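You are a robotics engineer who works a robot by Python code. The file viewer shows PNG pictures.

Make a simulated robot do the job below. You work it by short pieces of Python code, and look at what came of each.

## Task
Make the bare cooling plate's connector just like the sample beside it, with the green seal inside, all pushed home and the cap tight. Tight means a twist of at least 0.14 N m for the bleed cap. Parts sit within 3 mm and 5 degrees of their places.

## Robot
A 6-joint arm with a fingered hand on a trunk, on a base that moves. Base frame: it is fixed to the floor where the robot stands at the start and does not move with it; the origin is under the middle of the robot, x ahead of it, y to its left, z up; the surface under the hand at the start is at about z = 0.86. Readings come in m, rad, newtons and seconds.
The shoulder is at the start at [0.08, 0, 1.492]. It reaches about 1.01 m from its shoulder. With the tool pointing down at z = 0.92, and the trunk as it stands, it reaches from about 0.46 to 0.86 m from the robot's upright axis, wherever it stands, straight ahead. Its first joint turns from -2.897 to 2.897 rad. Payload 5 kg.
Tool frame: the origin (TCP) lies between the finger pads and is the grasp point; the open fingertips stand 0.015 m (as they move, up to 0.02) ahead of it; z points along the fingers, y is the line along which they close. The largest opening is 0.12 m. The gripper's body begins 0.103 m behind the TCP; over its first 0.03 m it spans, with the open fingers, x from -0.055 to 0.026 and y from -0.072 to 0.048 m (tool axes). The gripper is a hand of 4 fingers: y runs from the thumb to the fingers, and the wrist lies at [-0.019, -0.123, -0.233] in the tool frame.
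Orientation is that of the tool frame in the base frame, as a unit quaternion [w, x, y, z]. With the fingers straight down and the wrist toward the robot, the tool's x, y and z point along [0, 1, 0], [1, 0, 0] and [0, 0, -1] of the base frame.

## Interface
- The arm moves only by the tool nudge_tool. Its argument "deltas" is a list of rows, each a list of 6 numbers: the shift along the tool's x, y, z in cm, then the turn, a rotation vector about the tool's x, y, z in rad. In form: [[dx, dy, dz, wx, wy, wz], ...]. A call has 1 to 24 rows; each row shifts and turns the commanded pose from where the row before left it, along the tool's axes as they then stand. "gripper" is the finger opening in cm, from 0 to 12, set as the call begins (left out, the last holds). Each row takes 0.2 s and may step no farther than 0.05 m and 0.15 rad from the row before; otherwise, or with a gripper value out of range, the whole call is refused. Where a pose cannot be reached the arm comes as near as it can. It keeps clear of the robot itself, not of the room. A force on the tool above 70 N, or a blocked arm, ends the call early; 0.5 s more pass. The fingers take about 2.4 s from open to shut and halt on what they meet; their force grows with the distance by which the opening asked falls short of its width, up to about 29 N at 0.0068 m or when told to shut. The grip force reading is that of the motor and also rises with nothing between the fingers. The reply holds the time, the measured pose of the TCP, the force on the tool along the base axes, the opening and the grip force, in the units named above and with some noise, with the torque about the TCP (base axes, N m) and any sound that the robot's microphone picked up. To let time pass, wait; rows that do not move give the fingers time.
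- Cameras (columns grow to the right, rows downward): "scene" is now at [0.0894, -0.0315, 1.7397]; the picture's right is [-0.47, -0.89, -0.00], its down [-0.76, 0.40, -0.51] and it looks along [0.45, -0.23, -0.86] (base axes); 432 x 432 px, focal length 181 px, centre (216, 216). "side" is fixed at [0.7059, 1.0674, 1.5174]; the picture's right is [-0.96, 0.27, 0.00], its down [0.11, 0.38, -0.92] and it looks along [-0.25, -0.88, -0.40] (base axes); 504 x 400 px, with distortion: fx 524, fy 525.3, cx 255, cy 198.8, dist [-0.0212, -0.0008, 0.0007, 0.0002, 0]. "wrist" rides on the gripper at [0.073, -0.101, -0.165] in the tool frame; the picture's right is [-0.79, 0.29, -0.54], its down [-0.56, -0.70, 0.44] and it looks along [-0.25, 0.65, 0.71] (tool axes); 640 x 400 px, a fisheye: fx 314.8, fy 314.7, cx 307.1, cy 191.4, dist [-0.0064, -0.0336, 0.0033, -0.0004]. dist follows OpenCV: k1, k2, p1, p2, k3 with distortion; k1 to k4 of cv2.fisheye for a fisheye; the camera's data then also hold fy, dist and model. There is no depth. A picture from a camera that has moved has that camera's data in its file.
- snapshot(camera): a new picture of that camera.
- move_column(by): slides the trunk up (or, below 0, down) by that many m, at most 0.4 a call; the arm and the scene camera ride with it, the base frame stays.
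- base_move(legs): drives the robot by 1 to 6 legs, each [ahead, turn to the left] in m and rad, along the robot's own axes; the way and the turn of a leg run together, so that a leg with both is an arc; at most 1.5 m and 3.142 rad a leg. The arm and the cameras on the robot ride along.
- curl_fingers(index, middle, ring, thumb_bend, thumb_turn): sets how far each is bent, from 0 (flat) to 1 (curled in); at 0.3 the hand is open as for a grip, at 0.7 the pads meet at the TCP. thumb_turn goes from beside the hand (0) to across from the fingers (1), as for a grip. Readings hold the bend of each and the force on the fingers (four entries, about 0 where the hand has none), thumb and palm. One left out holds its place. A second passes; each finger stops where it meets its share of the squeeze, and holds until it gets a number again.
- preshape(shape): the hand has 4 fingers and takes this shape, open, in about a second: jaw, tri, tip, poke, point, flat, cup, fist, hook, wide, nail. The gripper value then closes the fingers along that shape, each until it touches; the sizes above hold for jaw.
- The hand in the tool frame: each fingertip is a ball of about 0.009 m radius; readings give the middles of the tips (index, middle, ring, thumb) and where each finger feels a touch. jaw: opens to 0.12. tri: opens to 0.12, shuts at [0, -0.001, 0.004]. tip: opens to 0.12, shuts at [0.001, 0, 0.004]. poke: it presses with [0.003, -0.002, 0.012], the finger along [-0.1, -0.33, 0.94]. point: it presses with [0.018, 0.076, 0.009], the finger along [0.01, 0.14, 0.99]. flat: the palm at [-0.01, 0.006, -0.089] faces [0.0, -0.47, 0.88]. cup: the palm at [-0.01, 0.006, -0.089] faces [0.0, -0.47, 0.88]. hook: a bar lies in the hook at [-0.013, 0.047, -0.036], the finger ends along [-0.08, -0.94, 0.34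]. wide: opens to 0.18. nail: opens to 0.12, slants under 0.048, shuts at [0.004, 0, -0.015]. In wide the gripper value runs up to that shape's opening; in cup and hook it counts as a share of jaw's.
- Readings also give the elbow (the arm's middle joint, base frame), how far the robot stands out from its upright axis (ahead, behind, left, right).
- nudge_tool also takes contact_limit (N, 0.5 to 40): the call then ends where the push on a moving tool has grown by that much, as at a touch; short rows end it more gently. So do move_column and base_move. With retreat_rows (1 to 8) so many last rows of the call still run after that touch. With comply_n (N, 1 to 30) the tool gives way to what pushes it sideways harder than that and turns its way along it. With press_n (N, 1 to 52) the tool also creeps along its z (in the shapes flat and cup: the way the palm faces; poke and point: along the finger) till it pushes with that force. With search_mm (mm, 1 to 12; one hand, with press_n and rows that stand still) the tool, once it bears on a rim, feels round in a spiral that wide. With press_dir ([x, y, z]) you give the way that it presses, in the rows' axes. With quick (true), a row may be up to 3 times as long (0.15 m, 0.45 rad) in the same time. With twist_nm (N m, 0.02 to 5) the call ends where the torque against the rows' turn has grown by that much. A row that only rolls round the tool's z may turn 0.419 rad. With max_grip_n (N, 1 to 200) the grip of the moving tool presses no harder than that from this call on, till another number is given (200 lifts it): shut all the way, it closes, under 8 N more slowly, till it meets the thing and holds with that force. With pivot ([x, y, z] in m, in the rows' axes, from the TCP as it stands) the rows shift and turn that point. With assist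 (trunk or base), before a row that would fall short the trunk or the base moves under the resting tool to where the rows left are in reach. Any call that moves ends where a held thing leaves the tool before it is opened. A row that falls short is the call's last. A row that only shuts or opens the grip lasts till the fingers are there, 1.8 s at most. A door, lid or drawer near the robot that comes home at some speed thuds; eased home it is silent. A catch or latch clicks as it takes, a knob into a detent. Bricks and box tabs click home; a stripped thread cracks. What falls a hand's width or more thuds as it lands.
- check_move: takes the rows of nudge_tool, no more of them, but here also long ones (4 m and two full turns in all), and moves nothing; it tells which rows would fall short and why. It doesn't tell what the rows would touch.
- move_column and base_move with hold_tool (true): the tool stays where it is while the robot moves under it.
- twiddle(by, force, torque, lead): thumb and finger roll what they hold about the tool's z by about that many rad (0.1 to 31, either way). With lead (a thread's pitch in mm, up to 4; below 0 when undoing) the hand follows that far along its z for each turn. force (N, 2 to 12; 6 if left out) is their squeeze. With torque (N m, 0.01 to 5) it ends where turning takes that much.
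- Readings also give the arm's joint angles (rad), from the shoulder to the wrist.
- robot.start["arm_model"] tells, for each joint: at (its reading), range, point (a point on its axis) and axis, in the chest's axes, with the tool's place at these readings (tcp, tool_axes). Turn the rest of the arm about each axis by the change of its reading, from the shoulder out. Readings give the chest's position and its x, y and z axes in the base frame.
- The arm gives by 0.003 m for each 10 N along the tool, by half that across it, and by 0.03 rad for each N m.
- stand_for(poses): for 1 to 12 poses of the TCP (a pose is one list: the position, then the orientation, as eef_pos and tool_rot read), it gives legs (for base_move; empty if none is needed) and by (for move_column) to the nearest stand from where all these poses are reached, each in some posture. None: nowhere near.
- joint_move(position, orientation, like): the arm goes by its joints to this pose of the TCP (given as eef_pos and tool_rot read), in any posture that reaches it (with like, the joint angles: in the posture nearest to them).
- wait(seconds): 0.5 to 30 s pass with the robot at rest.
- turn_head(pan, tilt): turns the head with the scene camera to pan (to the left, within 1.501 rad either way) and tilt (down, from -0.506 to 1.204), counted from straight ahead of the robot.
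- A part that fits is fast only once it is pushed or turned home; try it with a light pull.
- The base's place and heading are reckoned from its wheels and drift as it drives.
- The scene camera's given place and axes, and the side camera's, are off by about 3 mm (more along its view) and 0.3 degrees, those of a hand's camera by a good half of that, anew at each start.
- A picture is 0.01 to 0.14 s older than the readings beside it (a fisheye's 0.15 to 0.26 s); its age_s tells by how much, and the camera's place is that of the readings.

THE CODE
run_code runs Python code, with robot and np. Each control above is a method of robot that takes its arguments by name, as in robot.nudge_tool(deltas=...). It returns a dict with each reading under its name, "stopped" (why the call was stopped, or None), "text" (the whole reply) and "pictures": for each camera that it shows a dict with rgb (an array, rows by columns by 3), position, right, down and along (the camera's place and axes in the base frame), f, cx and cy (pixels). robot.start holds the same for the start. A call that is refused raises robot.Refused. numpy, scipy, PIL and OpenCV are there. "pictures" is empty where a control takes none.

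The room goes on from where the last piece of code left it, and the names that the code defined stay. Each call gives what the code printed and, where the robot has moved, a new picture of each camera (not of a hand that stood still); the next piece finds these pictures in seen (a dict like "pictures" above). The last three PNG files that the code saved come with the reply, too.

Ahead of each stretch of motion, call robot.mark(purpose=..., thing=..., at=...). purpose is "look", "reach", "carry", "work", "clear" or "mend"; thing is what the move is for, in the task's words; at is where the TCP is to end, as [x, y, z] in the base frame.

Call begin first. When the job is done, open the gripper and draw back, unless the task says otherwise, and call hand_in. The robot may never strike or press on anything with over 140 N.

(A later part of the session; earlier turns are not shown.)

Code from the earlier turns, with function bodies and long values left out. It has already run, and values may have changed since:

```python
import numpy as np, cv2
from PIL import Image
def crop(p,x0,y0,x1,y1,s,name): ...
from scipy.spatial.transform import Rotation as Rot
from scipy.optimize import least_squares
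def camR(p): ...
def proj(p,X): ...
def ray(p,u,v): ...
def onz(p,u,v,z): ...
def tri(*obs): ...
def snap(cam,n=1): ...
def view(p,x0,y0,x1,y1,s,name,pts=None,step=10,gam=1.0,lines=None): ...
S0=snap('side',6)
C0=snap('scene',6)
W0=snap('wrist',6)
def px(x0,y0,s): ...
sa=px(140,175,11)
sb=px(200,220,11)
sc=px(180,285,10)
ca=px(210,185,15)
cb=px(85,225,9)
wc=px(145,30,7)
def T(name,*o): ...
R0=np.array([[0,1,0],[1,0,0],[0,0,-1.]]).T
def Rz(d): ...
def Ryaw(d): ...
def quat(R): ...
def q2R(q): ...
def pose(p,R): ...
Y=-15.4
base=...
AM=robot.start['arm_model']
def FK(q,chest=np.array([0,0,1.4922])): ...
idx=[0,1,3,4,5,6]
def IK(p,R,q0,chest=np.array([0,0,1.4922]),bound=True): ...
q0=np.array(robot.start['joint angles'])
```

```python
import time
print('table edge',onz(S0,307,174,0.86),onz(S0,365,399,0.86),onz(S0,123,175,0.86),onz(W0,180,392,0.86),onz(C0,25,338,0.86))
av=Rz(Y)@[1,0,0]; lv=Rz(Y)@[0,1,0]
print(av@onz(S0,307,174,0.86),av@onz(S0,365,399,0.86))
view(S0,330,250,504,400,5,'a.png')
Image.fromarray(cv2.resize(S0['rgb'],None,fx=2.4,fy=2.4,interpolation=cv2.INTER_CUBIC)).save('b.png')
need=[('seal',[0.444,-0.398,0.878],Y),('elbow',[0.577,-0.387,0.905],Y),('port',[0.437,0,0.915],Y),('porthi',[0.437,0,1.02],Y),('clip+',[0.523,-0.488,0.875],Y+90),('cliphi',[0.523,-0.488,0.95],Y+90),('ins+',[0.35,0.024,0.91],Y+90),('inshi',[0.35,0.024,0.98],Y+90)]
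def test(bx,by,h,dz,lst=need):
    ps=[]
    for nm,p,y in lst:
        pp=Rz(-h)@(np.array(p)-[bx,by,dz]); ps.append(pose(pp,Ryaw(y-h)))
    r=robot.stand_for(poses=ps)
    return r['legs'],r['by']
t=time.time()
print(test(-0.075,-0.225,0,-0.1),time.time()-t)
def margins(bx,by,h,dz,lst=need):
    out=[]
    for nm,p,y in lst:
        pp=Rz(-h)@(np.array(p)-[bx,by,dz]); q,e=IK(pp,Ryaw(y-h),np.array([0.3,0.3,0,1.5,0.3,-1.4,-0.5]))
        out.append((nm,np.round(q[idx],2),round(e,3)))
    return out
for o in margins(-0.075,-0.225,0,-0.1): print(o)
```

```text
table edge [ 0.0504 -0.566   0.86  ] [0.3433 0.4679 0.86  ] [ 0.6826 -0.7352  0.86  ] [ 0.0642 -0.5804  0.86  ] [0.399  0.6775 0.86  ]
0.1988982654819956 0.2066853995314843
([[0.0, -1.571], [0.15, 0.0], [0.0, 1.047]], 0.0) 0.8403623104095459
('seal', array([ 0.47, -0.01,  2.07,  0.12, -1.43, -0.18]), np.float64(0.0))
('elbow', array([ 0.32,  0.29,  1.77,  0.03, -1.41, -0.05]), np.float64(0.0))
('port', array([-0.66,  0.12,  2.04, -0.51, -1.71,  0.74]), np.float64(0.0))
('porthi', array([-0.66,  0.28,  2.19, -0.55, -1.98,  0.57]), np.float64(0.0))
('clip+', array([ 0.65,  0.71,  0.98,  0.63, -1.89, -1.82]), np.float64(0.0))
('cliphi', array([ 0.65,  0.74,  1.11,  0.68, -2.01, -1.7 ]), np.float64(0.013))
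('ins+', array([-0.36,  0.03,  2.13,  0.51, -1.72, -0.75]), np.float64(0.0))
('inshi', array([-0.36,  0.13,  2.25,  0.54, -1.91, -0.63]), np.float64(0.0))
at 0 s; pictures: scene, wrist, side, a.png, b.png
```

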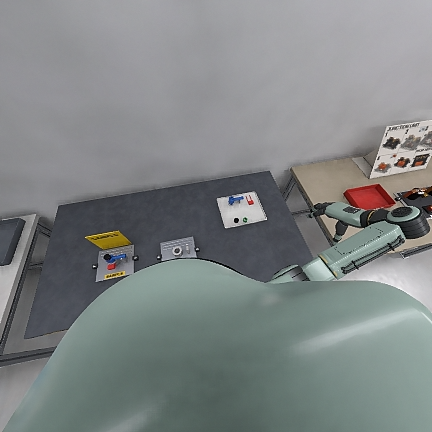

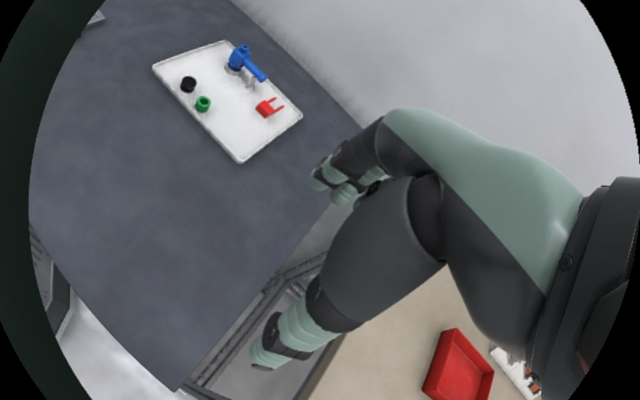

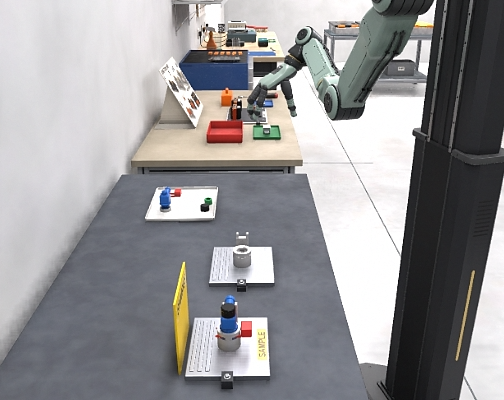

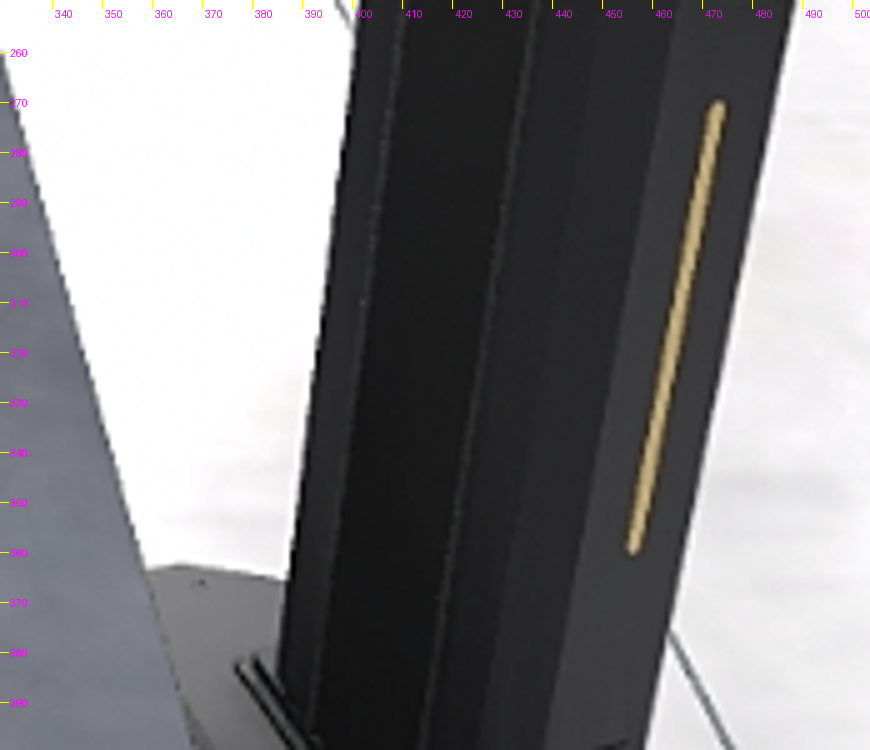

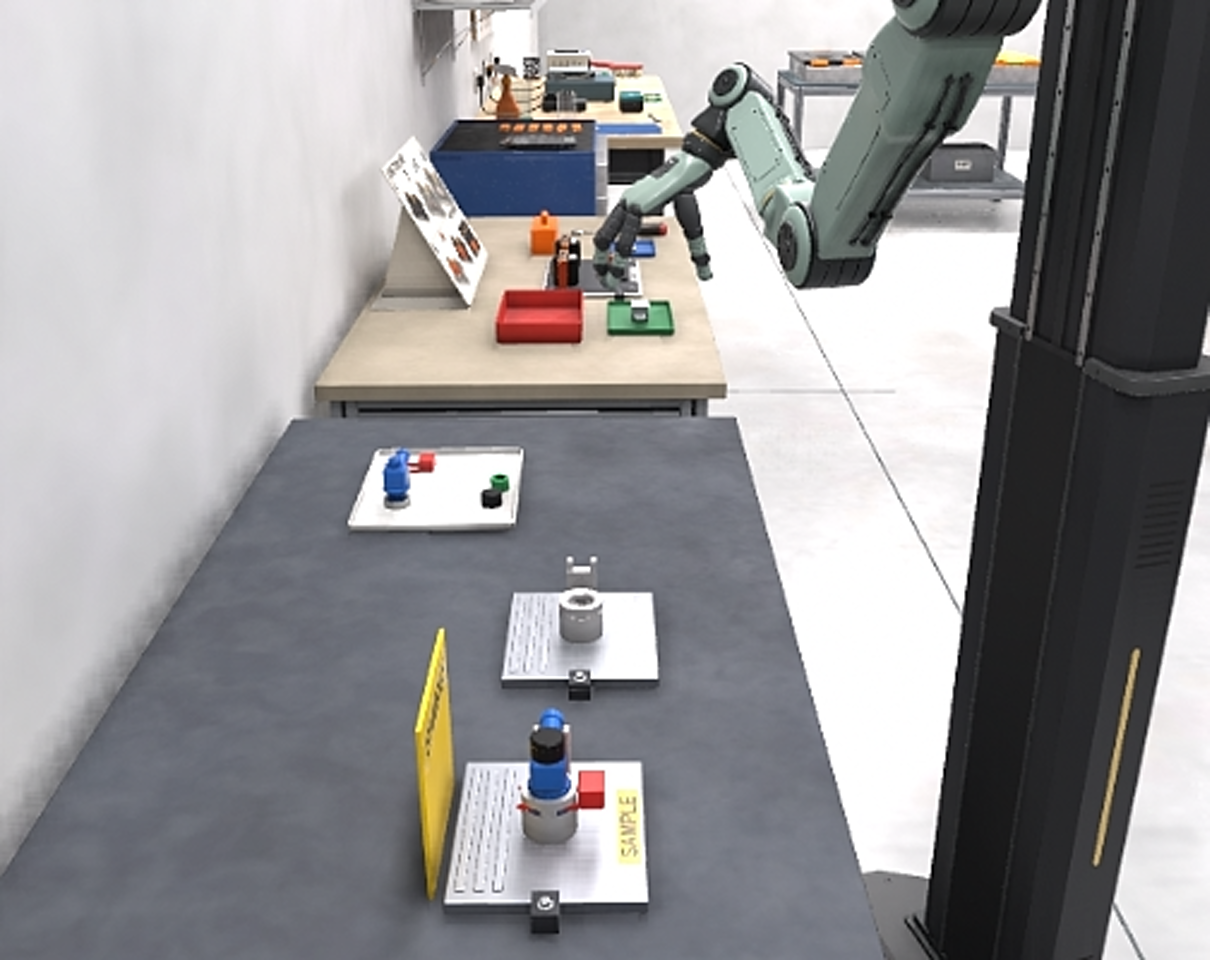

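```python
def rel_row(p0,Ra,p1,Rb):
    return [float(x) for x in list(Ra.T@(np.array(p1)-p0)*100)+list(Rot.from_matrix(Ra.T@Rb).as_rotvec())]
p0=np.array(robot.start['eef_pos']); Ra=q2R(robot.start['tool_rot'])
def chk(wps):
    rows=[]; p,R=p0,Ra
    for pp,RR in wps:
        rows.append(rel_row(p,R,pp,RR)); p,R=np.array(pp),RR
    return robot.check_move(deltas=rows)['text']
print(chk([([0.444,-0.398,0.95],Ryaw(Y)),([0.437,0,1.0],Ryaw(Y)),([0.437,0,0.92],Ryaw(Y))]))
print(chk([([0.444,-0.398,0.95],Ryaw(Y)),([0.47,0,1.0],Ryaw(Y)),([0.47,0,0.92],Ryaw(Y))]))
print(chk([([0.444,-0.398,0.95],Ryaw(Y)),([0.5,0,1.0],Ryaw(Y)),([0.5,0,0.92],Ryaw(Y))]))
print(chk([([0.444,-0.398,0.95],Ryaw(Y)),([0.45,0,0.98],Ryaw(Y+90)),([0.35,0.02,0.91],Ryaw(Y+90))]))
view(W0,120,220,400,400,4,'a.png',gam=0.7)
view(C0,250,150,380,290,7,'b.png',gam=0.7)
view(C0,0,190,110,400,5,'c.png',gam=0.7)
```

```text
would fall short: row 3 (row 3: the arm would meet the robot's body; short by 0.069 m and 0.0 rad; the last pose is in reach with the trunk moved by -0.1 m; with assist the robot looks for a place from which the rows are in reach)
fingertips at the last pose, as now bent (base frame): [[0.505, -0.01, 0.917], [0.5, -0.032, 0.916], [0.494, -0.053, 0.921], [0.37, 0.019, 0.919]]
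every row is in reach
fingertips at the last pose, as now bent (base frame): [[0.538, -0.01, 0.917], [0.533, -0.032, 0.916], [0.527, -0.053, 0.921], [0.403, 0.019, 0.919]]
every row is in reach
fingertips at the last pose, as now bent (base frame): [[0.568, -0.01, 0.917], [0.563, -0.032, 0.916], [0.557, -0.053, 0.921], [0.433, 0.019, 0.919]]
every row is in reach
fingertips at the last pose, as now bent (base frame): [[0.36, 0.088, 0.907], [0.382, 0.083, 0.906], [0.403, 0.077, 0.911], [0.332, -0.046, 0.909]]
at 0 s; pictures: scene, wrist, side, a.png, b.png, c.png
```

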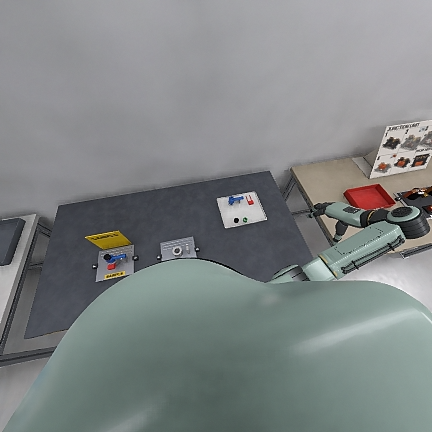

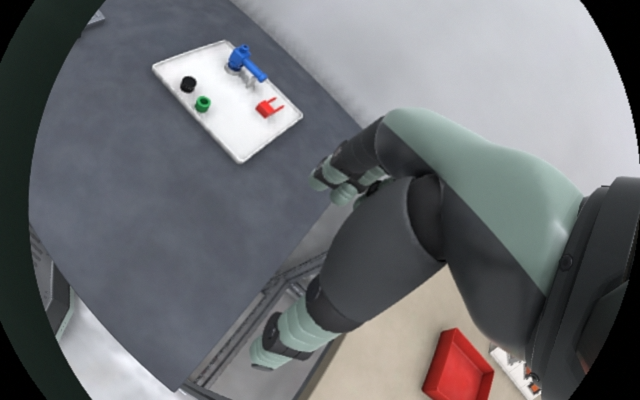

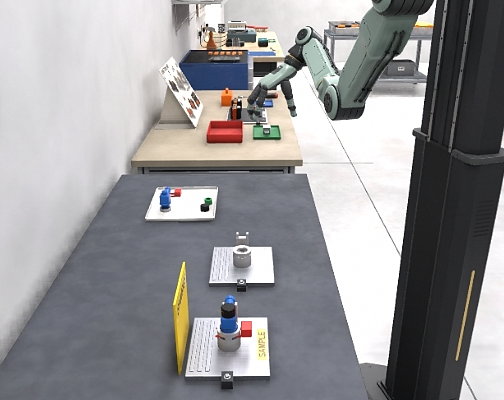

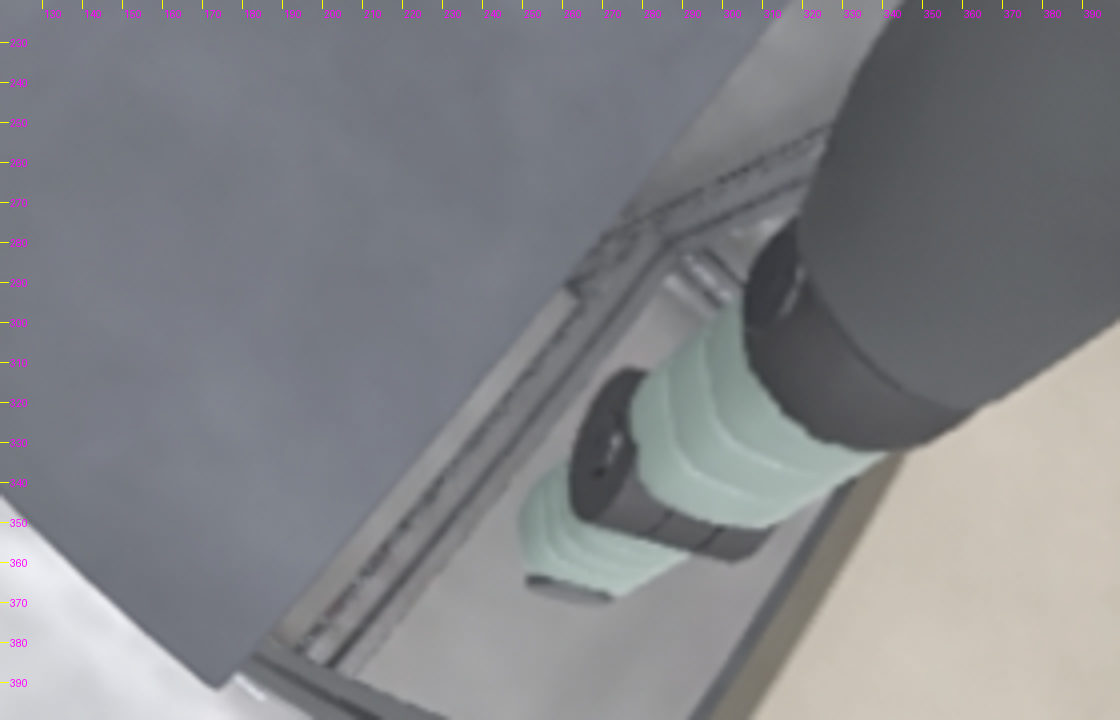

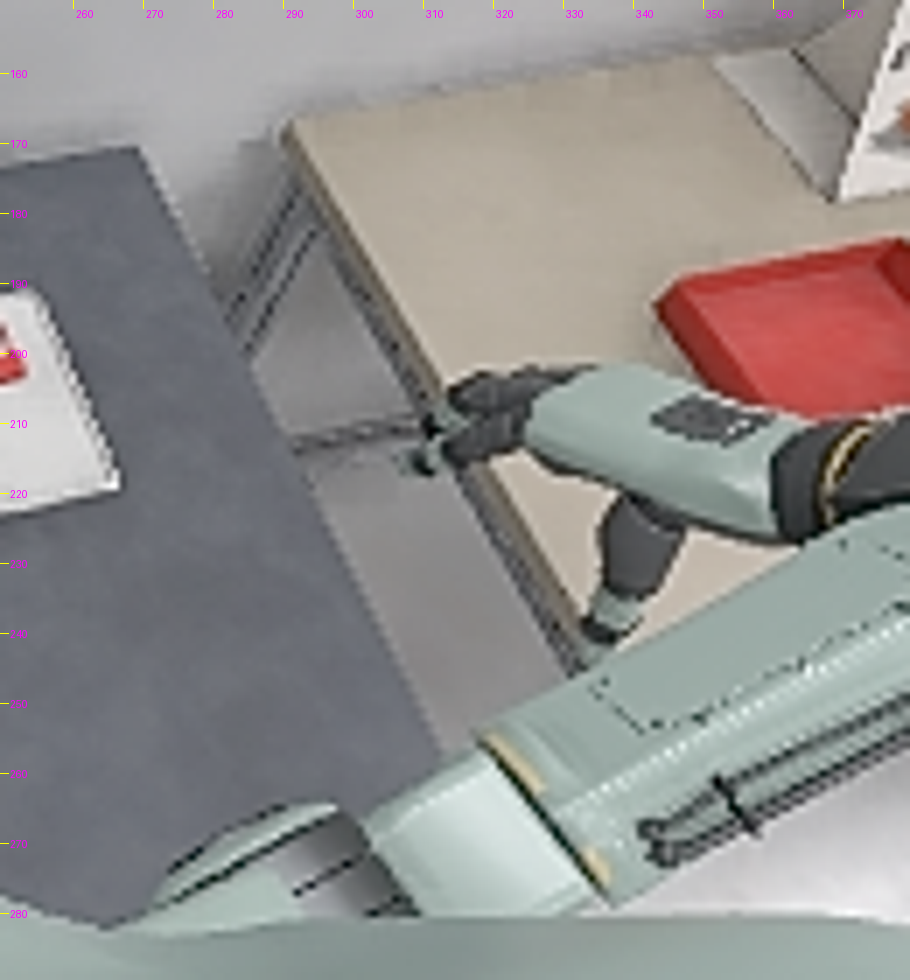

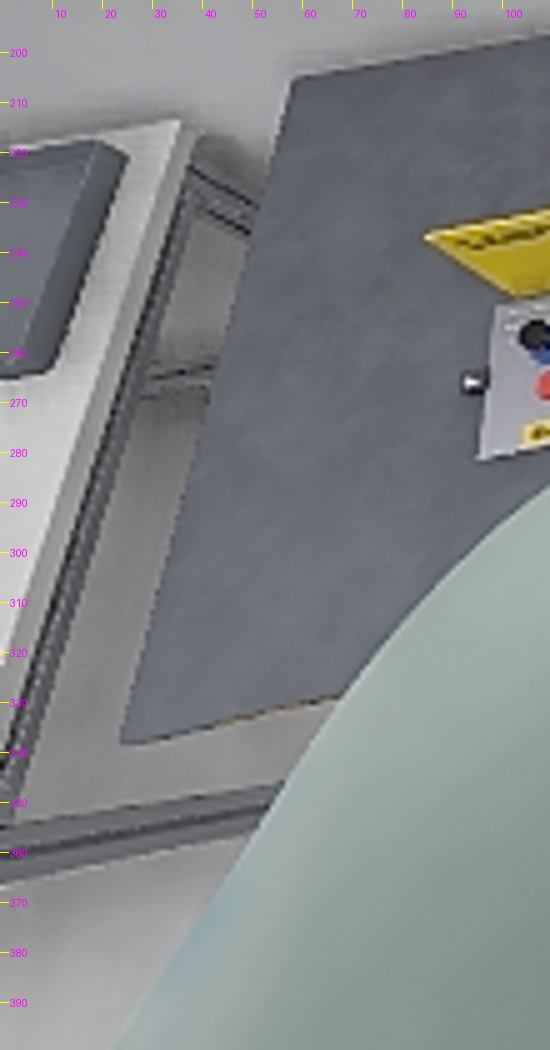

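```python
def Rclip(th,sgn=1,yaw=None):
    yaw=Y if yaw is None else yaw
    a=Rz(yaw)@[1,0,0]; l=Rz(yaw)@[0,1,0]
    z=np.sin(np.radians(th))*a-np.cos(np.radians(th))*np.array([0,0,1.]); y=sgn*l
    return np.array([np.cross(y,z),y,z]).T
def marg(q,e):
    if e>1e-3: return -e*10
    return min(q[1]+0.28,2.0-abs(q[5]),2.56-q[3],(q[3]-0.45)*0.6,abs(q[5])-0.2)
def evalstand(bx,by,h,dz,th,sgn=1,verbose=False):
    L=[('seal',[0.444,-0.398,0.878],Ryaw(Y)),('elbow',[0.577,-0.387,0.905],Ryaw(Y)),('port',[0.437,0,0.915],Ryaw(Y)),('porthi',[0.437,0,1.0],Ryaw(Y)),
       ('clip',[0.523,-0.488,0.878],Rclip(th,sgn)),('cliphi',[0.523,-0.488,0.93],Rclip(th,sgn)),('ins',[0.35,0.024,0.91],Rclip(th,sgn)),('inshi',[0.35,0.024,0.95],Rclip(th,sgn))]
    m=[]
    for nm,p,R in L:
        pp=Rz(-h)@(np.array(p)-[bx,by,dz]); q,e=IK(pp,Rz(-h)@R,np.array([0.3,0.3,0,1.5,0.3*sgn,-1.4,-0.5*sgn]))
        m.append(marg(q,e))
        if verbose: print(nm,np.round(q[idx],2),round(e,3),round(m[-1],2))
    return min(m)
t=time.time(); res=[]
for th in (0,15,30):
  for bx in (-0.08,-0.16,-0.24):
    for by in (0,-0.08,-0.16):
      for dz in (0,-0.07,-0.14):
        res.append((evalstand(bx,by,0,dz,th),th,bx,by,dz))
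res.sort(reverse=True)
for r in res[:25]: print(np.round(r,2))
print(time.time()-t)
```

```text
[ 0.16 30.   -0.16 -0.16 -0.07]
[ 0.11 15.   -0.08 -0.16 -0.07]
[ 0.08 30.   -0.16 -0.16 -0.14]
[ 0.08 15.   -0.16 -0.16 -0.14]
[ 0.08 30.   -0.16 -0.08 -0.14]
[ 0.06 15.   -0.08 -0.16  0.  ]
[ 0.02 30.   -0.24 -0.16 -0.14]
[-0.01 30.   -0.08 -0.08 -0.14]
[-0.01 15.   -0.08 -0.08 -0.14]
[-0.02 15.   -0.08 -0.08 -0.07]
[-0.03 15.   -0.16 -0.16 -0.07]
[-0.03 30.   -0.08 -0.16 -0.07]
[-0.04 30.   -0.08 -0.16 -0.14]
[-0.04 15.   -0.08 -0.16 -0.14]
[-0.04  0.   -0.08 -0.16 -0.14]
[-0.05  0.   -0.08 -0.16 -0.07]
[-0.06 30.   -0.08  0.   -0.14]
[-0.07 30.   -0.08 -0.16  0.  ]
[-0.08 30.   -0.08 -0.08 -0.07]
[-0.11 30.   -0.08 -0.08  0.  ]
[-0.11 30.   -0.16 -0.08 -0.07]
[-0.13 30.   -0.16 -0.16  0.  ]
[-0.16 30.   -0.24 -0.16 -0.07]
[-0.2  30.   -0.08  0.   -0.07]
[-0.21 15.   -0.16 -0.08 -0.14]
21.928649187088013
at 0 s; pictures: none, as the robot has not moved
```

```python
leg=0.24*av-0.49*lv; print(leg)
t=time.time(); res=[]
for th in (20,25,30):
  for h in (-45,-25):
   for bx in (-0.10,-0.14,-0.18):
    for by in (-0.06,-0.10,-0.14):
      if np.hypot(bx-leg[0],by-leg[1])<0.475: continue
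      for dz in (-0.06,-0.1):
        res.append((evalstand(bx,by,h,dz,th),th,h,bx,by,dz,np.hypot(bx-leg[0],by-leg[1])))
res.sort(reverse=True)
for r in res[:25]: print(np.round(r,2))
print(time.time()-t)
view(W0,0,200,120,400,5,'a.png',gam=0.6)
for uv in [(30,228),(52,262),(72,305),(58,335)]:
    print([onz(W0,*uv,z)[:2] for z in (0.1,0.2,0.3)])
for uv in [(358,364),(366,362),(386,366)]:
    print([onz(S0,*uv,z)[:2] for z in (0.1,0.2,0.3)])
```

```text
[ 0.1013 -0.5361  0.    ]
[  0.24  30.   -45.    -0.18  -0.14  -0.1    0.49]
[  0.22  30.   -25.    -0.18  -0.14  -0.1    0.49]
[  0.19  30.   -45.    -0.14  -0.1   -0.1    0.5 ]
[  0.19  25.   -45.    -0.14  -0.1   -0.1    0.5 ]
[  0.18  25.   -45.    -0.18  -0.14  -0.1    0.49]
[  0.17  25.   -25.    -0.14  -0.1   -0.1    0.5 ]
[  0.17  25.   -25.    -0.18  -0.14  -0.1    0.49]
[  0.16  30.   -45.    -0.14  -0.1   -0.06   0.5 ]
[  0.16  20.   -45.    -0.1   -0.1   -0.06   0.48]
[  0.14  30.   -25.    -0.14  -0.1   -0.1    0.5 ]
[  0.14  30.   -45.    -0.18  -0.14  -0.06   0.49]
[  0.14  20.   -45.    -0.1   -0.06  -0.1    0.52]
[  0.14  25.   -45.    -0.1   -0.1   -0.1    0.48]
[  0.14  20.   -45.    -0.1   -0.1   -0.1    0.48]
[  0.13  30.   -25.    -0.18  -0.14  -0.06   0.49]
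[  0.13  30.   -45.    -0.14  -0.06  -0.1    0.53]
[  0.13  25.   -45.    -0.1   -0.06  -0.1    0.52]
[  0.13  20.   -25.    -0.1   -0.1   -0.1    0.48]
[  0.12  20.   -45.    -0.14  -0.1   -0.1    0.5 ]
[  0.11  25.   -45.    -0.1   -0.1   -0.06   0.48]
[  0.11  30.   -45.    -0.18  -0.1   -0.1    0.52]
[  0.11  30.   -25.    -0.14  -0.1   -0.06   0.5 ]
[  0.11  20.   -25.    -0.1   -0.1   -0.06   0.48]
[  0.1   20.   -25.    -0.1   -0.06  -0.1    0.52]
[  0.1   20.   -25.    -0.14  -0.1   -0.1    0.5 ]
30.350586414337158
[array([0.2097, 0.0188]), array([ 0.1987, -0.0259]), array([ 0.1876, -0.0706])]
[array([ 0.1716, -0.135 ]), array([ 0.1639, -0.1663]), array([ 0.1562, -0.1975])]
[array([ 0.0932, -0.2813]), array([ 0.0923, -0.2998]), array([ 0.0914, -0.3184])]
[array([-0.0359, -0.2857]), array([-0.0255, -0.3038]), array([-0.0151, -0.322 ])]
[array([-0.1343, -0.4022]), array([-0.075 , -0.2985]), array([-0.0157, -0.1948])]
[array([-0.1701, -0.404 ]), array([-0.1083, -0.3002]), array([-0.0465, -0.1964])]
[array([-0.2353, -0.3611]), array([-0.1689, -0.2604]), array([-0.1025, -0.1596])]
at 0 s; pictures: a.png
```

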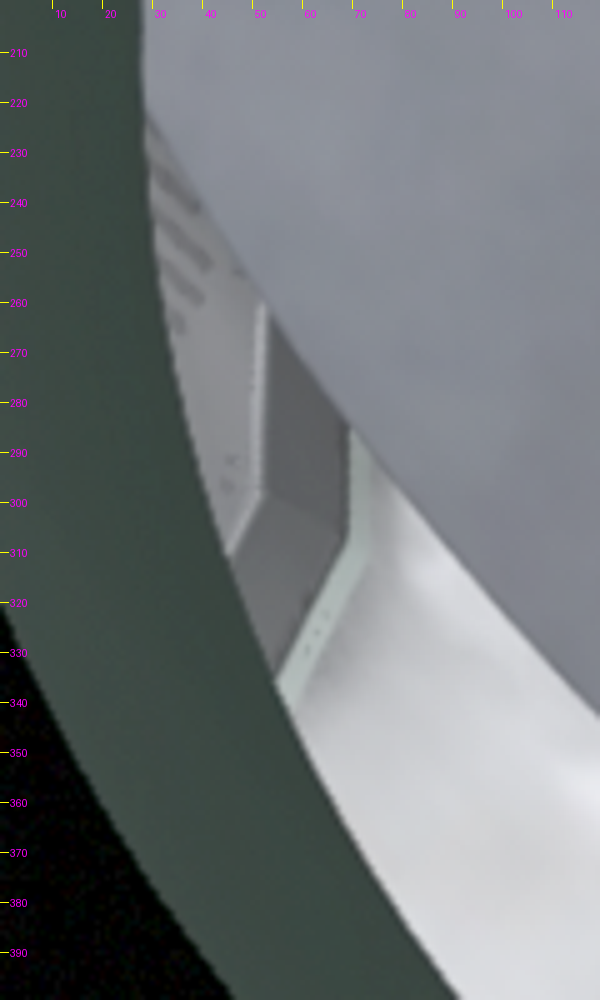

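```python
res=[]
for th in (25,30,35):
  for h in (45,50):
   for d in (0.18,0.21,0.24):
      bx,by=-d*np.cos(np.radians(h)),-d*np.sin(np.radians(h))
      for dz in (-0.08,-0.11,-0.14):
        res.append((evalstand(bx,by,h,dz,th),th,h,d,bx,by,dz,np.hypot(bx-leg[0],by-leg[1])))
res.sort(reverse=True)
for r in res[:15]: print(np.round(r,2))
r=res[0]; evalstand(r[4],r[5],r[2],r[6],r[1],verbose=True)
print()
evalstand(-0.16,-0.16,0,-0.09,25,verbose=True)
```

```text
[ 0.17 35.   50.    0.24 -0.15 -0.18 -0.11  0.44]
[ 0.13 35.   45.    0.24 -0.17 -0.17 -0.14  0.46]
[ 0.13 35.   50.    0.21 -0.13 -0.16 -0.11  0.44]
[ 0.12 35.   50.    0.24 -0.15 -0.18 -0.14  0.44]
[ 0.12 30.   50.    0.24 -0.15 -0.18 -0.14  0.44]
[ 0.1  35.   45.    0.21 -0.15 -0.15 -0.14  0.46]
[ 0.09 30.   50.    0.24 -0.15 -0.18 -0.11  0.44]
[ 0.09 35.   50.    0.21 -0.13 -0.16 -0.14  0.44]
[ 0.09 30.   50.    0.21 -0.13 -0.16 -0.14  0.44]
[ 0.08 30.   45.    0.21 -0.15 -0.15 -0.14  0.46]
[ 0.08 25.   50.    0.24 -0.15 -0.18 -0.14  0.44]
[ 0.08 35.   45.    0.18 -0.13 -0.13 -0.14  0.47]
[ 0.08 30.   45.    0.24 -0.17 -0.17 -0.14  0.46]
[ 0.08 30.   45.    0.18 -0.13 -0.13 -0.14  0.47]
[ 0.08 35.   45.    0.21 -0.15 -0.15 -0.11  0.46]
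seal [ 1.43  0.34  1.65  0.17 -1.36 -0.27] 0.0 0.62
elbow [ 1.3   0.64  1.22  0.1  -1.22 -0.16] 0.0 0.46
port [ 0.56  0.23  1.91 -0.34 -1.59  0.48] 0.0 0.41
porthi [ 0.56  0.35  2.03 -0.35 -1.81  0.4 ] 0.0 0.19
clip [ 1.63  0.81  0.73  0.85 -1.43 -2.35] 0.0 0.17
cliphi [ 1.63  0.8   0.91  0.84 -1.54 -2.22] 0.0 0.28
ins [ 0.68 -0.09  2.2   0.36 -1.32 -1.27] 0.0 0.19
inshi [ 0.68 -0.04  2.28  0.35 -1.44 -1.22] 0.0 0.24

seal [ 0.51  0.23  1.74  0.15 -1.34 -0.23] 0.0 0.51
elbow [ 0.38  0.53  1.35  0.07 -1.24 -0.11] 0.0 0.54
port [-0.42  0.2   1.9  -0.39 -1.57  0.58] 0.0 0.43
porthi [-0.42  0.3   2.03 -0.4  -1.79  0.49] 0.0 0.21
clip [ 0.71  0.77  0.8   0.76 -1.52 -2.18] 0.0 0.21
cliphi [ 0.71  0.76  0.97  0.76 -1.64 -2.07] 0.0 0.31
ins [-0.26 -0.05  2.14  0.36 -1.41 -1.12] 0.0 0.23
inshi [-0.26 -0.    2.22  0.35 -1.53 -1.07] 0.0 0.28
at 0 s; pictures: none, as the robot has not moved
```

```python
LOG=[]
def show(r,keys=('t','stopped','eef_pos','tool_rot','ft_force','torque','grip_width','grip_force')):
    print({k:(np.round(r[k],4).tolist() if isinstance(r.get(k),(list,np.ndarray)) else r.get(k)) for k in keys})
robot.mark(purpose='reach',thing='green seal',at=[0.444,-0.398,0.88])
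r=robot.base_move(legs=[[-0.02,0.9],[-0.19,0],[-0.02,-0.9]])
print(r['text']); last=r
```

```text
t: 7.3
eef_pos: [0.0414, -0.7242, 1.0839]
tool_rot: [0.001, 0.703, 0.711, 0.001]
ft_force: [0.0, -0.4, 0.7]
torque: [0.0, 0.0, -0.04]
grip_width: 0.1197
grip_force: 0.1
shape: jaw
bend: [0.3, 0.3, 0.3, 0.3, 0.97]
finger forces: [0.0, 0.1, 0.1, 0.0, 0.0, 0.0]
fingertips: [[0.0078, 0.0687, 0.004], [-0.0142, 0.0683, 0.0051], [-0.0362, 0.0689, -0.0001], [0.0003, -0.0687, 0.0012]]
joint angles: [1.602, 0.627, 0.0, 1.45, 0.717, -1.988, -1.271]
elbow: [-0.0752, -0.428, 1.182]
trunk travel left (down, up): [-0.771, 0.069]
robot x, y, heading: [-0.1523, -0.1585, 0.008]
stands out: [0.296, 0.296, 0.338, 0.638]
chest position: [-0.1483, -0.1603, 1.491]
chest axes: [[0.9999, 0.0103, -0.0003], [-0.0103, 0.9999, 0.0002], [0.0003, -0.0002, 1.0]]
head pan, tilt: [-0.483, 1.04]
at 7 s; pictures: scene, wrist, side
```

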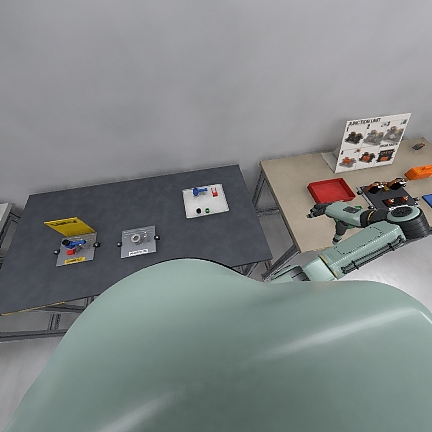

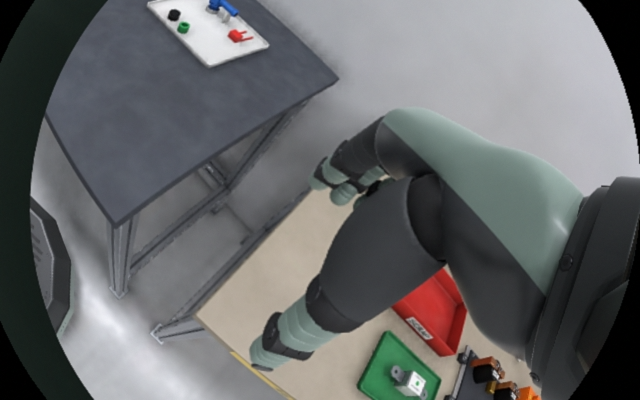

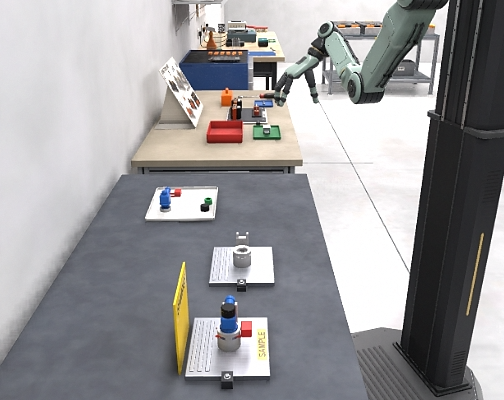

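```python
C1=snap('scene',8); W1=snap('wrist',6)
known=np.array([[0.4438,-0.3992,0.8816],[0.4625,-0.3553,0.8813],[0.5771,-0.3872,0.9262],[0.5233,-0.4882,0.8833],[0.4373,-0.001,0.9131],[0.5311,0.0618,0.8749],[0.4864,-0.1009,0.8761],[0.5365,0.282,0.9577]])
view(C1,50,210,170,275,10,'a.png',pts=known,step=5)
view(W1,140,0,280,75,8,'b.png',pts=known)
view(C1,175,178,235,225,14,'c.png',pts=known,step=5)
```

```text
at 7 s; pictures: a.png, b.png, c.png
```

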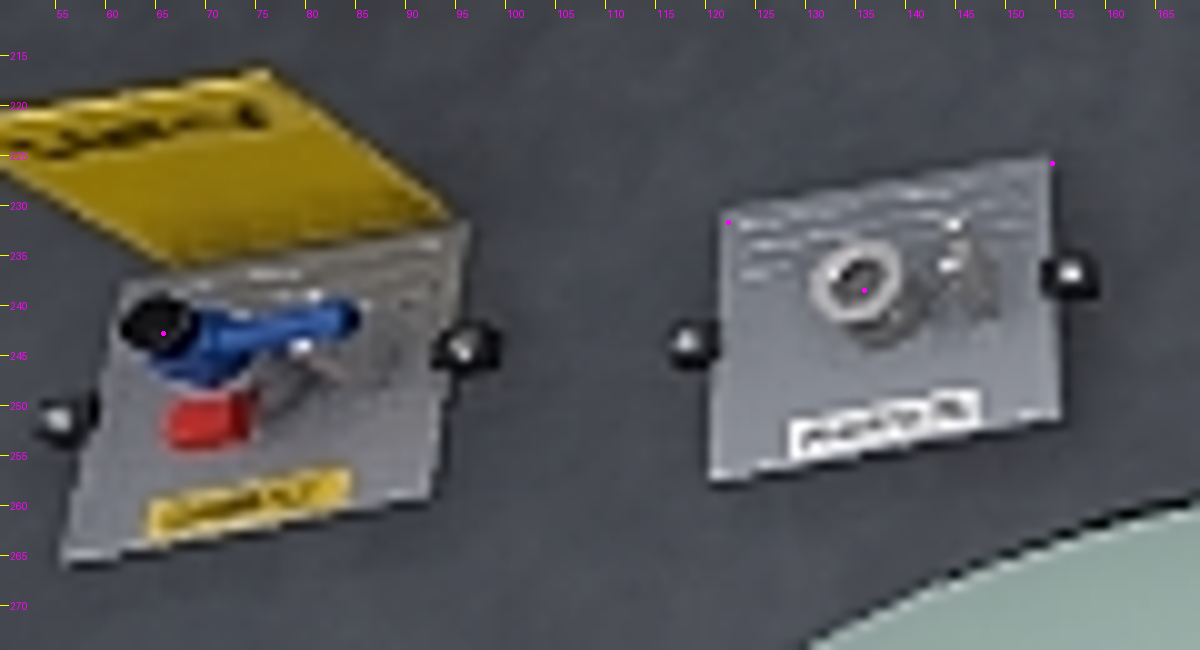

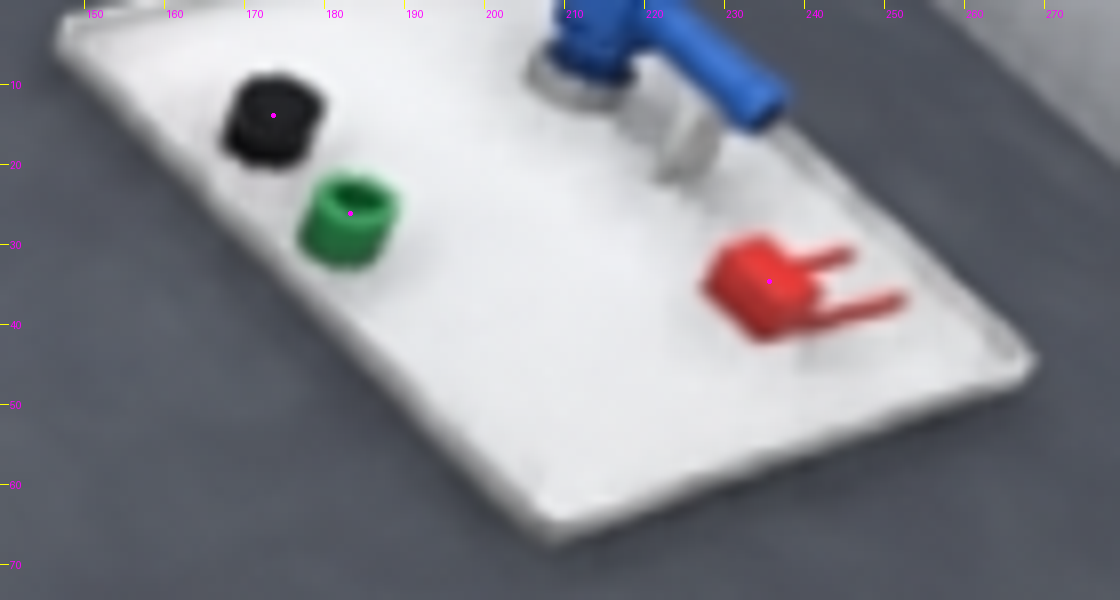

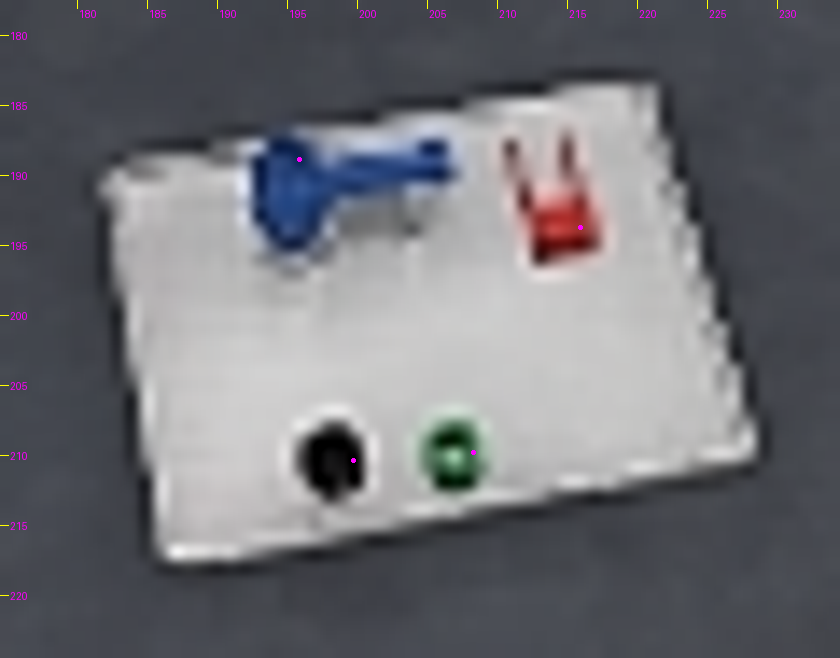

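```python
from scipy.spatial.transform import Slerp
class St: pass
cur=St()
def sync(r):
    cur.p=np.array(r['eef_pos'],float); cur.R=q2R(r['tool_rot'])
sync(last)
def rows_to(wps,step=0.04,rstep=0.12,p=None,R=None,ease=True):
    # wps: list of (pos,R); a rounded, eased path through them
    p=cur.p if p is None else p; R=cur.R if R is None else R
    Ps=[p]+[np.array(w[0],float) for w in wps]; Rs=[R]+[w[1] for w in wps]
    c=[max(np.linalg.norm(Ps[i+1]-Ps[i])/step,Rot.from_matrix(Rs[i].T@Rs[i+1]).magnitude()/rstep,1e-6) for i in range(len(wps))]
    s=np.r_[0,np.cumsum(c)]; n=max(1,int(np.ceil(s[-1]-1e-6)))
    if ease and n>=3:
        w=np.ones(n+1); w[0]=w[-1]=0.5
    else: w=np.ones(n)
    u=np.cumsum(w)/w.sum()*s[-1]; u[-1]=s[-1]
    sl=Slerp(s,Rot.from_matrix(np.array(Rs))); rows=[]; a,A=p,R
    for ui in u:
        b=np.array([np.interp(ui,s,[q[k] for q in Ps]) for k in range(3)]); B=sl(ui).as_matrix()
        rows.append(rel_row(a,A,b,B)); a,A=b,B
    return rows
def go(wps,step=0.04,rstep=0.12,still=0,ease=True,quiet=False,**kw):
    global last
    rows=rows_to(wps,step,rstep,ease=ease)+[[0.]*6]*still
    assert len(rows)<=24,len(rows)
    r=robot.nudge_tool(deltas=rows,**kw); last=r; LOG.append(r)
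    tp,tR=np.array(wps[-1][0],float),wps[-1][1]
    err=np.array(r['eef_pos'])-tp; re=Rot.from_matrix(q2R(r['tool_rot'])@tR.T).as_rotvec()
    if r['stopped'] or 'press_n' in kw or 'comply_n' in kw: sync(r)
    else: cur.p,cur.R=tp,tR
    if not quiet: print('rows',len(rows),'err mm',np.round(err*1000,1),'rot',np.round(re,3)); brief(r)
    return r
def brief(r):
    skip=('elbow','trunk travel','robot x','stands out','chest','head pan')
    print(' | '.join(l for l in r['text'].split('\n') if not l.startswith(skip)))
def check(wps,**k):
    rows=[]; p,R=cur.p,cur.R
    for pp,RR in wps:
        rows.append(rel_row(p,R,pp,RR)); p,R=np.array(pp),RR
    print(robot.check_move(deltas=rows)['text'])
Rs=Ryaw(45)
check([([0.447,-0.395,1.04],Rs)])
for nm,p in [('seal',[0.447,-0.395,0.88]),('sealhi',[0.447,-0.395,0.97]),('port',[0.44,0,0.92]),('porthi',[0.44,0,0.98])]:
    print(nm,IK(np.array(p),Rs,np.array([0.3,0.3,0,1.5,0.3,-1.4,-0.5]),np.array([-0.148,-0.160,1.401])))
r=robot.preshape(shape='tip'); brief(r)
r=go([([0.447,-0.395,1.04],Rs)],gripper=4.0)
r=robot.move_column(by=-0.09); brief(r); last=r; sync(r)
```

```text
would fall short: row 1 (row 1: joint 5 at its end (1 is at the shoulder); short by 0.465 m and 0.681 rad; another posture of the arm reaches the last pose; with assist the robot looks for a place from which the rows are in reach)
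fingertips at the last pose, as now bent (base frame): [[0.489, -0.342, 1.034], [0.505, -0.356, 1.033], [0.521, -0.372, 1.038], [0.398, -0.444, 1.036]]
seal (array([ 0.6499,  0.4675,  0.    ,  1.3867,  0.6469, -1.7167, -1.2925]), np.float64(9.113901461822633e-11))
sealhi (array([ 0.65  ,  0.5324,  0.    ,  1.5511,  0.6811, -1.8976, -1.1474]), np.float64(1.8429008911046029e-09))
port (array([-0.1349,  0.2214,  0.    ,  1.8863,  0.3731, -1.5678, -0.5474]), np.float64(6.77899289823978e-14))
porthi (array([-0.1349,  0.2935,  0.    ,  1.9811,  0.3777, -1.7231, -0.4861]), np.float64(1.7566932687656292e-10))
t: 8.2 | eef_pos: [0.0413, -0.7242, 1.0841] | tool_rot: [0.001, 0.703, 0.711, 0.001] | ft_force: [0.6, -0.3, -0.3] | torque: [0.01, -0.03, 0.0] | grip_width: 0.1129 | grip_force: 0.0 | shape: tip | bend: [0.31, 0.9, 0.94, 0.3, 0.97] | finger forces: [0.1, 0.0, 0.1, 0.0, 0.0, 0.0] | fingertips: [[0.0018, 0.0676, 0.0031], [-0.011, -0.0042, -0.0489], [-0.0326, -0.0083, -0.0633], [0.0, -0.0705, 0.0018]] | joint angles: [1.604, 0.627, 0.0, 1.452, 0.717, -1.988, -1.271]
rows 15 err mm [-363.1 -295.1   36.9] rot [-0.001 -0.002 -0.699]
t: 9.4 | eef_pos: [0.0839, -0.6901, 1.0769] | tool_rot: [0.001, 0.676, 0.737, 0.0] | ft_force: [0.4, 0.2, 0.8] | torque: [0.03, -0.02, -0.01] | grip_width: 0.0624 | grip_force: 0.1 | shape: tip | bend: [0.53, 0.93, 0.95, 0.45, 0.99] | finger forces: [0.0, 0.0, 0.0, 0.1, 0.1, 0.0] | fingertips: [[0.0, 0.034, 0.0045], [-0.0111, -0.0037, -0.0565], [-0.0326, -0.0084, -0.065], [0.0003, -0.0462, 0.0028]] | joint angles: [1.522, 0.562, 0.0, 1.548, 0.726, -2.009, -1.246] | out of reach, approached as far as the arm can: row 3 (row 3: joint 5 at its end (1 is at the shoulder); short by 0.038 m and 0.052 rad) | joints allow a turn about the tool's z of: [2.618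, 0.0]
t: 11.1 | eef_pos: [0.085, -0.6895, 0.9861] | tool_rot: [0.001, 0.676, 0.737, 0.0] | ft_force: [0.5, -0.2, -0.1] | torque: [-0.01, 0.03, 0.01] | grip_width: 0.0414 | grip_force: 0.0 | shape: tip | bend: [0.56, 0.93, 0.95, 0.56, 1.0] | finger forces: [0.1, 0.0, 0.0, 0.1, 0.0, 0.0] | fingertips: [[0.0002, 0.0292, 0.0044], [-0.0111, -0.0046, -0.0542], [-0.0326, -0.0084, -0.065], [0.0002, -0.0312, 0.0033]] | joint angles: [1.524, 0.562, 0.0, 1.55, 0.728, -2.011, -1.246]
at 11 s; pictures: scene, wrist, side
```

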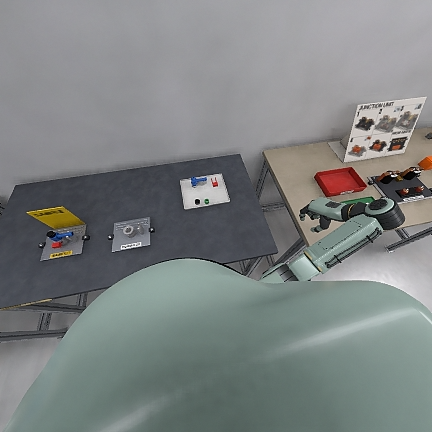

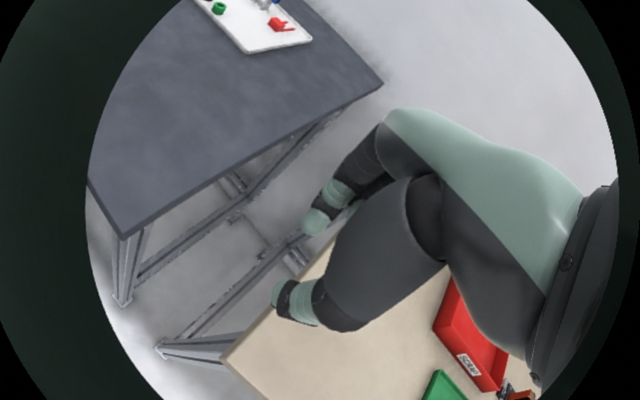

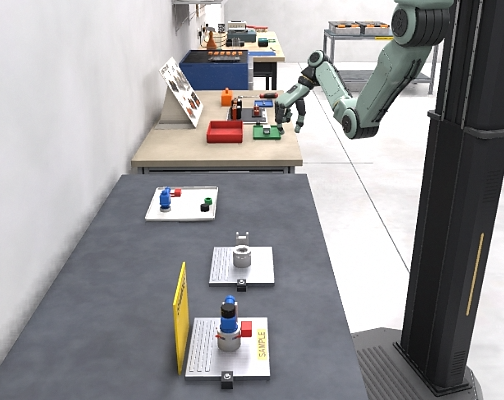

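```python
def chest(): return np.array(last['chest position']), np.array(last['chest axes']).T
def IKw(p,R,q0=None):
    c,A=chest(); q0=np.array(last['joint angles']) if q0 is None else q0
    return IK(A.T@(np.array(p)-c),A.T@R,q0,np.zeros(3))
def go(wps,step=0.04,rstep=0.12,still=0,ease=True,quiet=False,dry=False,**kw):
    global last
    rows=rows_to(wps,step,rstep,ease=ease)+[[0.]*6]*still
    assert len(rows)<=24,len(rows)
    c=robot.check_move(deltas=rows)['text']
    if dry: print(len(rows),c); return
    if not c.startswith('every row'): raise RuntimeError(c)
    r=robot.nudge_tool(deltas=rows,**kw); last=r; LOG.append(r)
    tp,tR=np.array(wps[-1][0],float),wps[-1][1]
    err=np.array(r['eef_pos'])-tp; re=Rot.from_matrix(q2R(r['tool_rot'])@tR.T).as_rotvec()
    if r['stopped'] or 'press_n' in kw or 'comply_n' in kw or 'out of reach' in r['text']: sync(r)
    else: cur.p,cur.R=tp,tR
    if not quiet: print('rows',len(rows),'err mm',np.round(err*1000,1),'rot',np.round(re,3)); brief(r)
    return r
def jpath(p1,R1,n=6):
    qa,_=IKw(cur.p,cur.R); qb,e=IKw(p1,R1,qa); c,A=chest(); out=[]
    for u in np.linspace(0,1,n+1)[1:-1]:
        P,R,_=FK(qa+(qb-qa)*u,np.zeros(3)); out.append((A@P+c,A@R))
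    return out+[(np.array(p1),R1)]
def joints(wps):
    for p,R in wps:
        q,e=IKw(p,R); print(np.round(p,3),np.round(Rot.from_matrix(R@R0.T).as_euler('zyx',degrees=True),1),np.round(q[idx],2),round(e,4))
wp=[([0.20,-0.63,0.965],Ryaw(8)),([0.34,-0.52,0.955],Ryaw(25)),([0.44,-0.402,0.945],Rs)]
joints(wp); go(wp,dry=True)
```

```text
[ 0.2   -0.63   0.965] [ 8.  0. -0.] [ 1.29  0.47  1.64  0.68 -1.91 -1.12] 0.0
[ 0.34  -0.52   0.955] [25.  0. -0.] [ 0.96  0.46  1.63  0.67 -1.88 -1.11] 0.0
[ 0.44  -0.402  0.945] [45.  0. -0.] [ 0.68  0.51  1.51  0.67 -1.86 -1.2 ] 0.0
13 every row is in reach
fingertips at the last pose, as now bent (base frame): [[0.458, -0.38, 0.941], [0.443, -0.411, 1.001], [0.456, -0.429, 1.011], [0.416, -0.422, 0.943]]
at 11 s; pictures: scene, wrist, side
```

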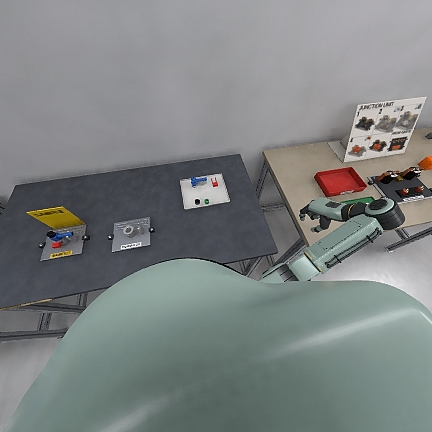

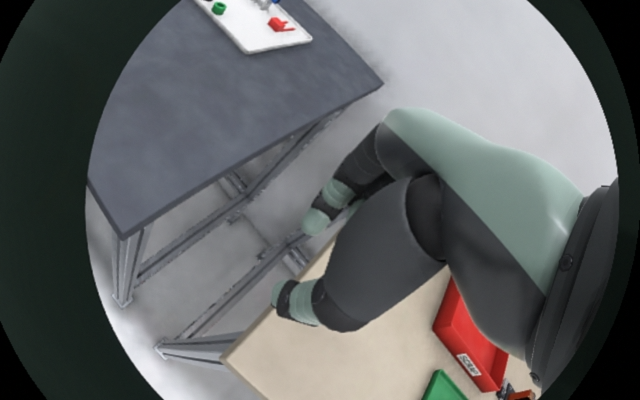

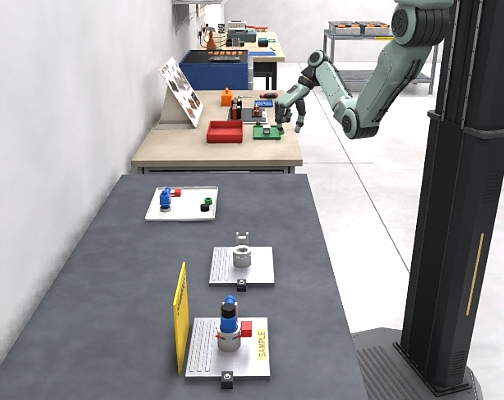

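```python
wp=[([0.20,-0.63,0.965],Ryaw(8)),([0.34,-0.52,0.955],Ryaw(25)),([0.444,-0.398,0.935],Rs)]
r=go(wp,still=2)
V={}
def look(name,n=5):
    p=snap('wrist',n); p['tcp']=np.array(last['eef_pos']); p['R']=q2R(last['tool_rot']); p['tips']=np.array(last['fingertips']); V[name]=p; return p
W2=look('seal_hi')
view(W2,120,0,440,330,3.5,'a.png',pts=known,step=20)
```

```text
rows 15 err mm [-1.7  0.6  1.4] rot [-0.001 -0.002  0.001]
t: 14.2 | eef_pos: [0.4423, -0.3974, 0.9364] | tool_rot: [0.001, 0.382, 0.924, 0.0] | ft_force: [0.2, 0.4, 0.5] | mean force: [0.75, 0.65, -0.32] | torque: [0.0, 0.02, -0.03] | grip_width: 0.0414 | grip_force: 0.0 | shape: tip | bend: [0.56, 0.93, 0.95, 0.56, 1.0] | finger forces: [0.0, 0.0, 0.0, 0.1, 0.1, 0.1] | fingertips: [[0.0002, 0.0292, 0.0044], [-0.0111, -0.0046, -0.0542], [-0.0326, -0.0084, -0.065], [0.0002, -0.0312, 0.0033]] | joint angles: [0.668, 0.499, 0.0, 1.501, 0.667, -1.836, -1.211] | joints allow a turn about the tool's z of: [2.618, -0.349]
at 14 s; pictures: scene, wrist, side, a.png
```

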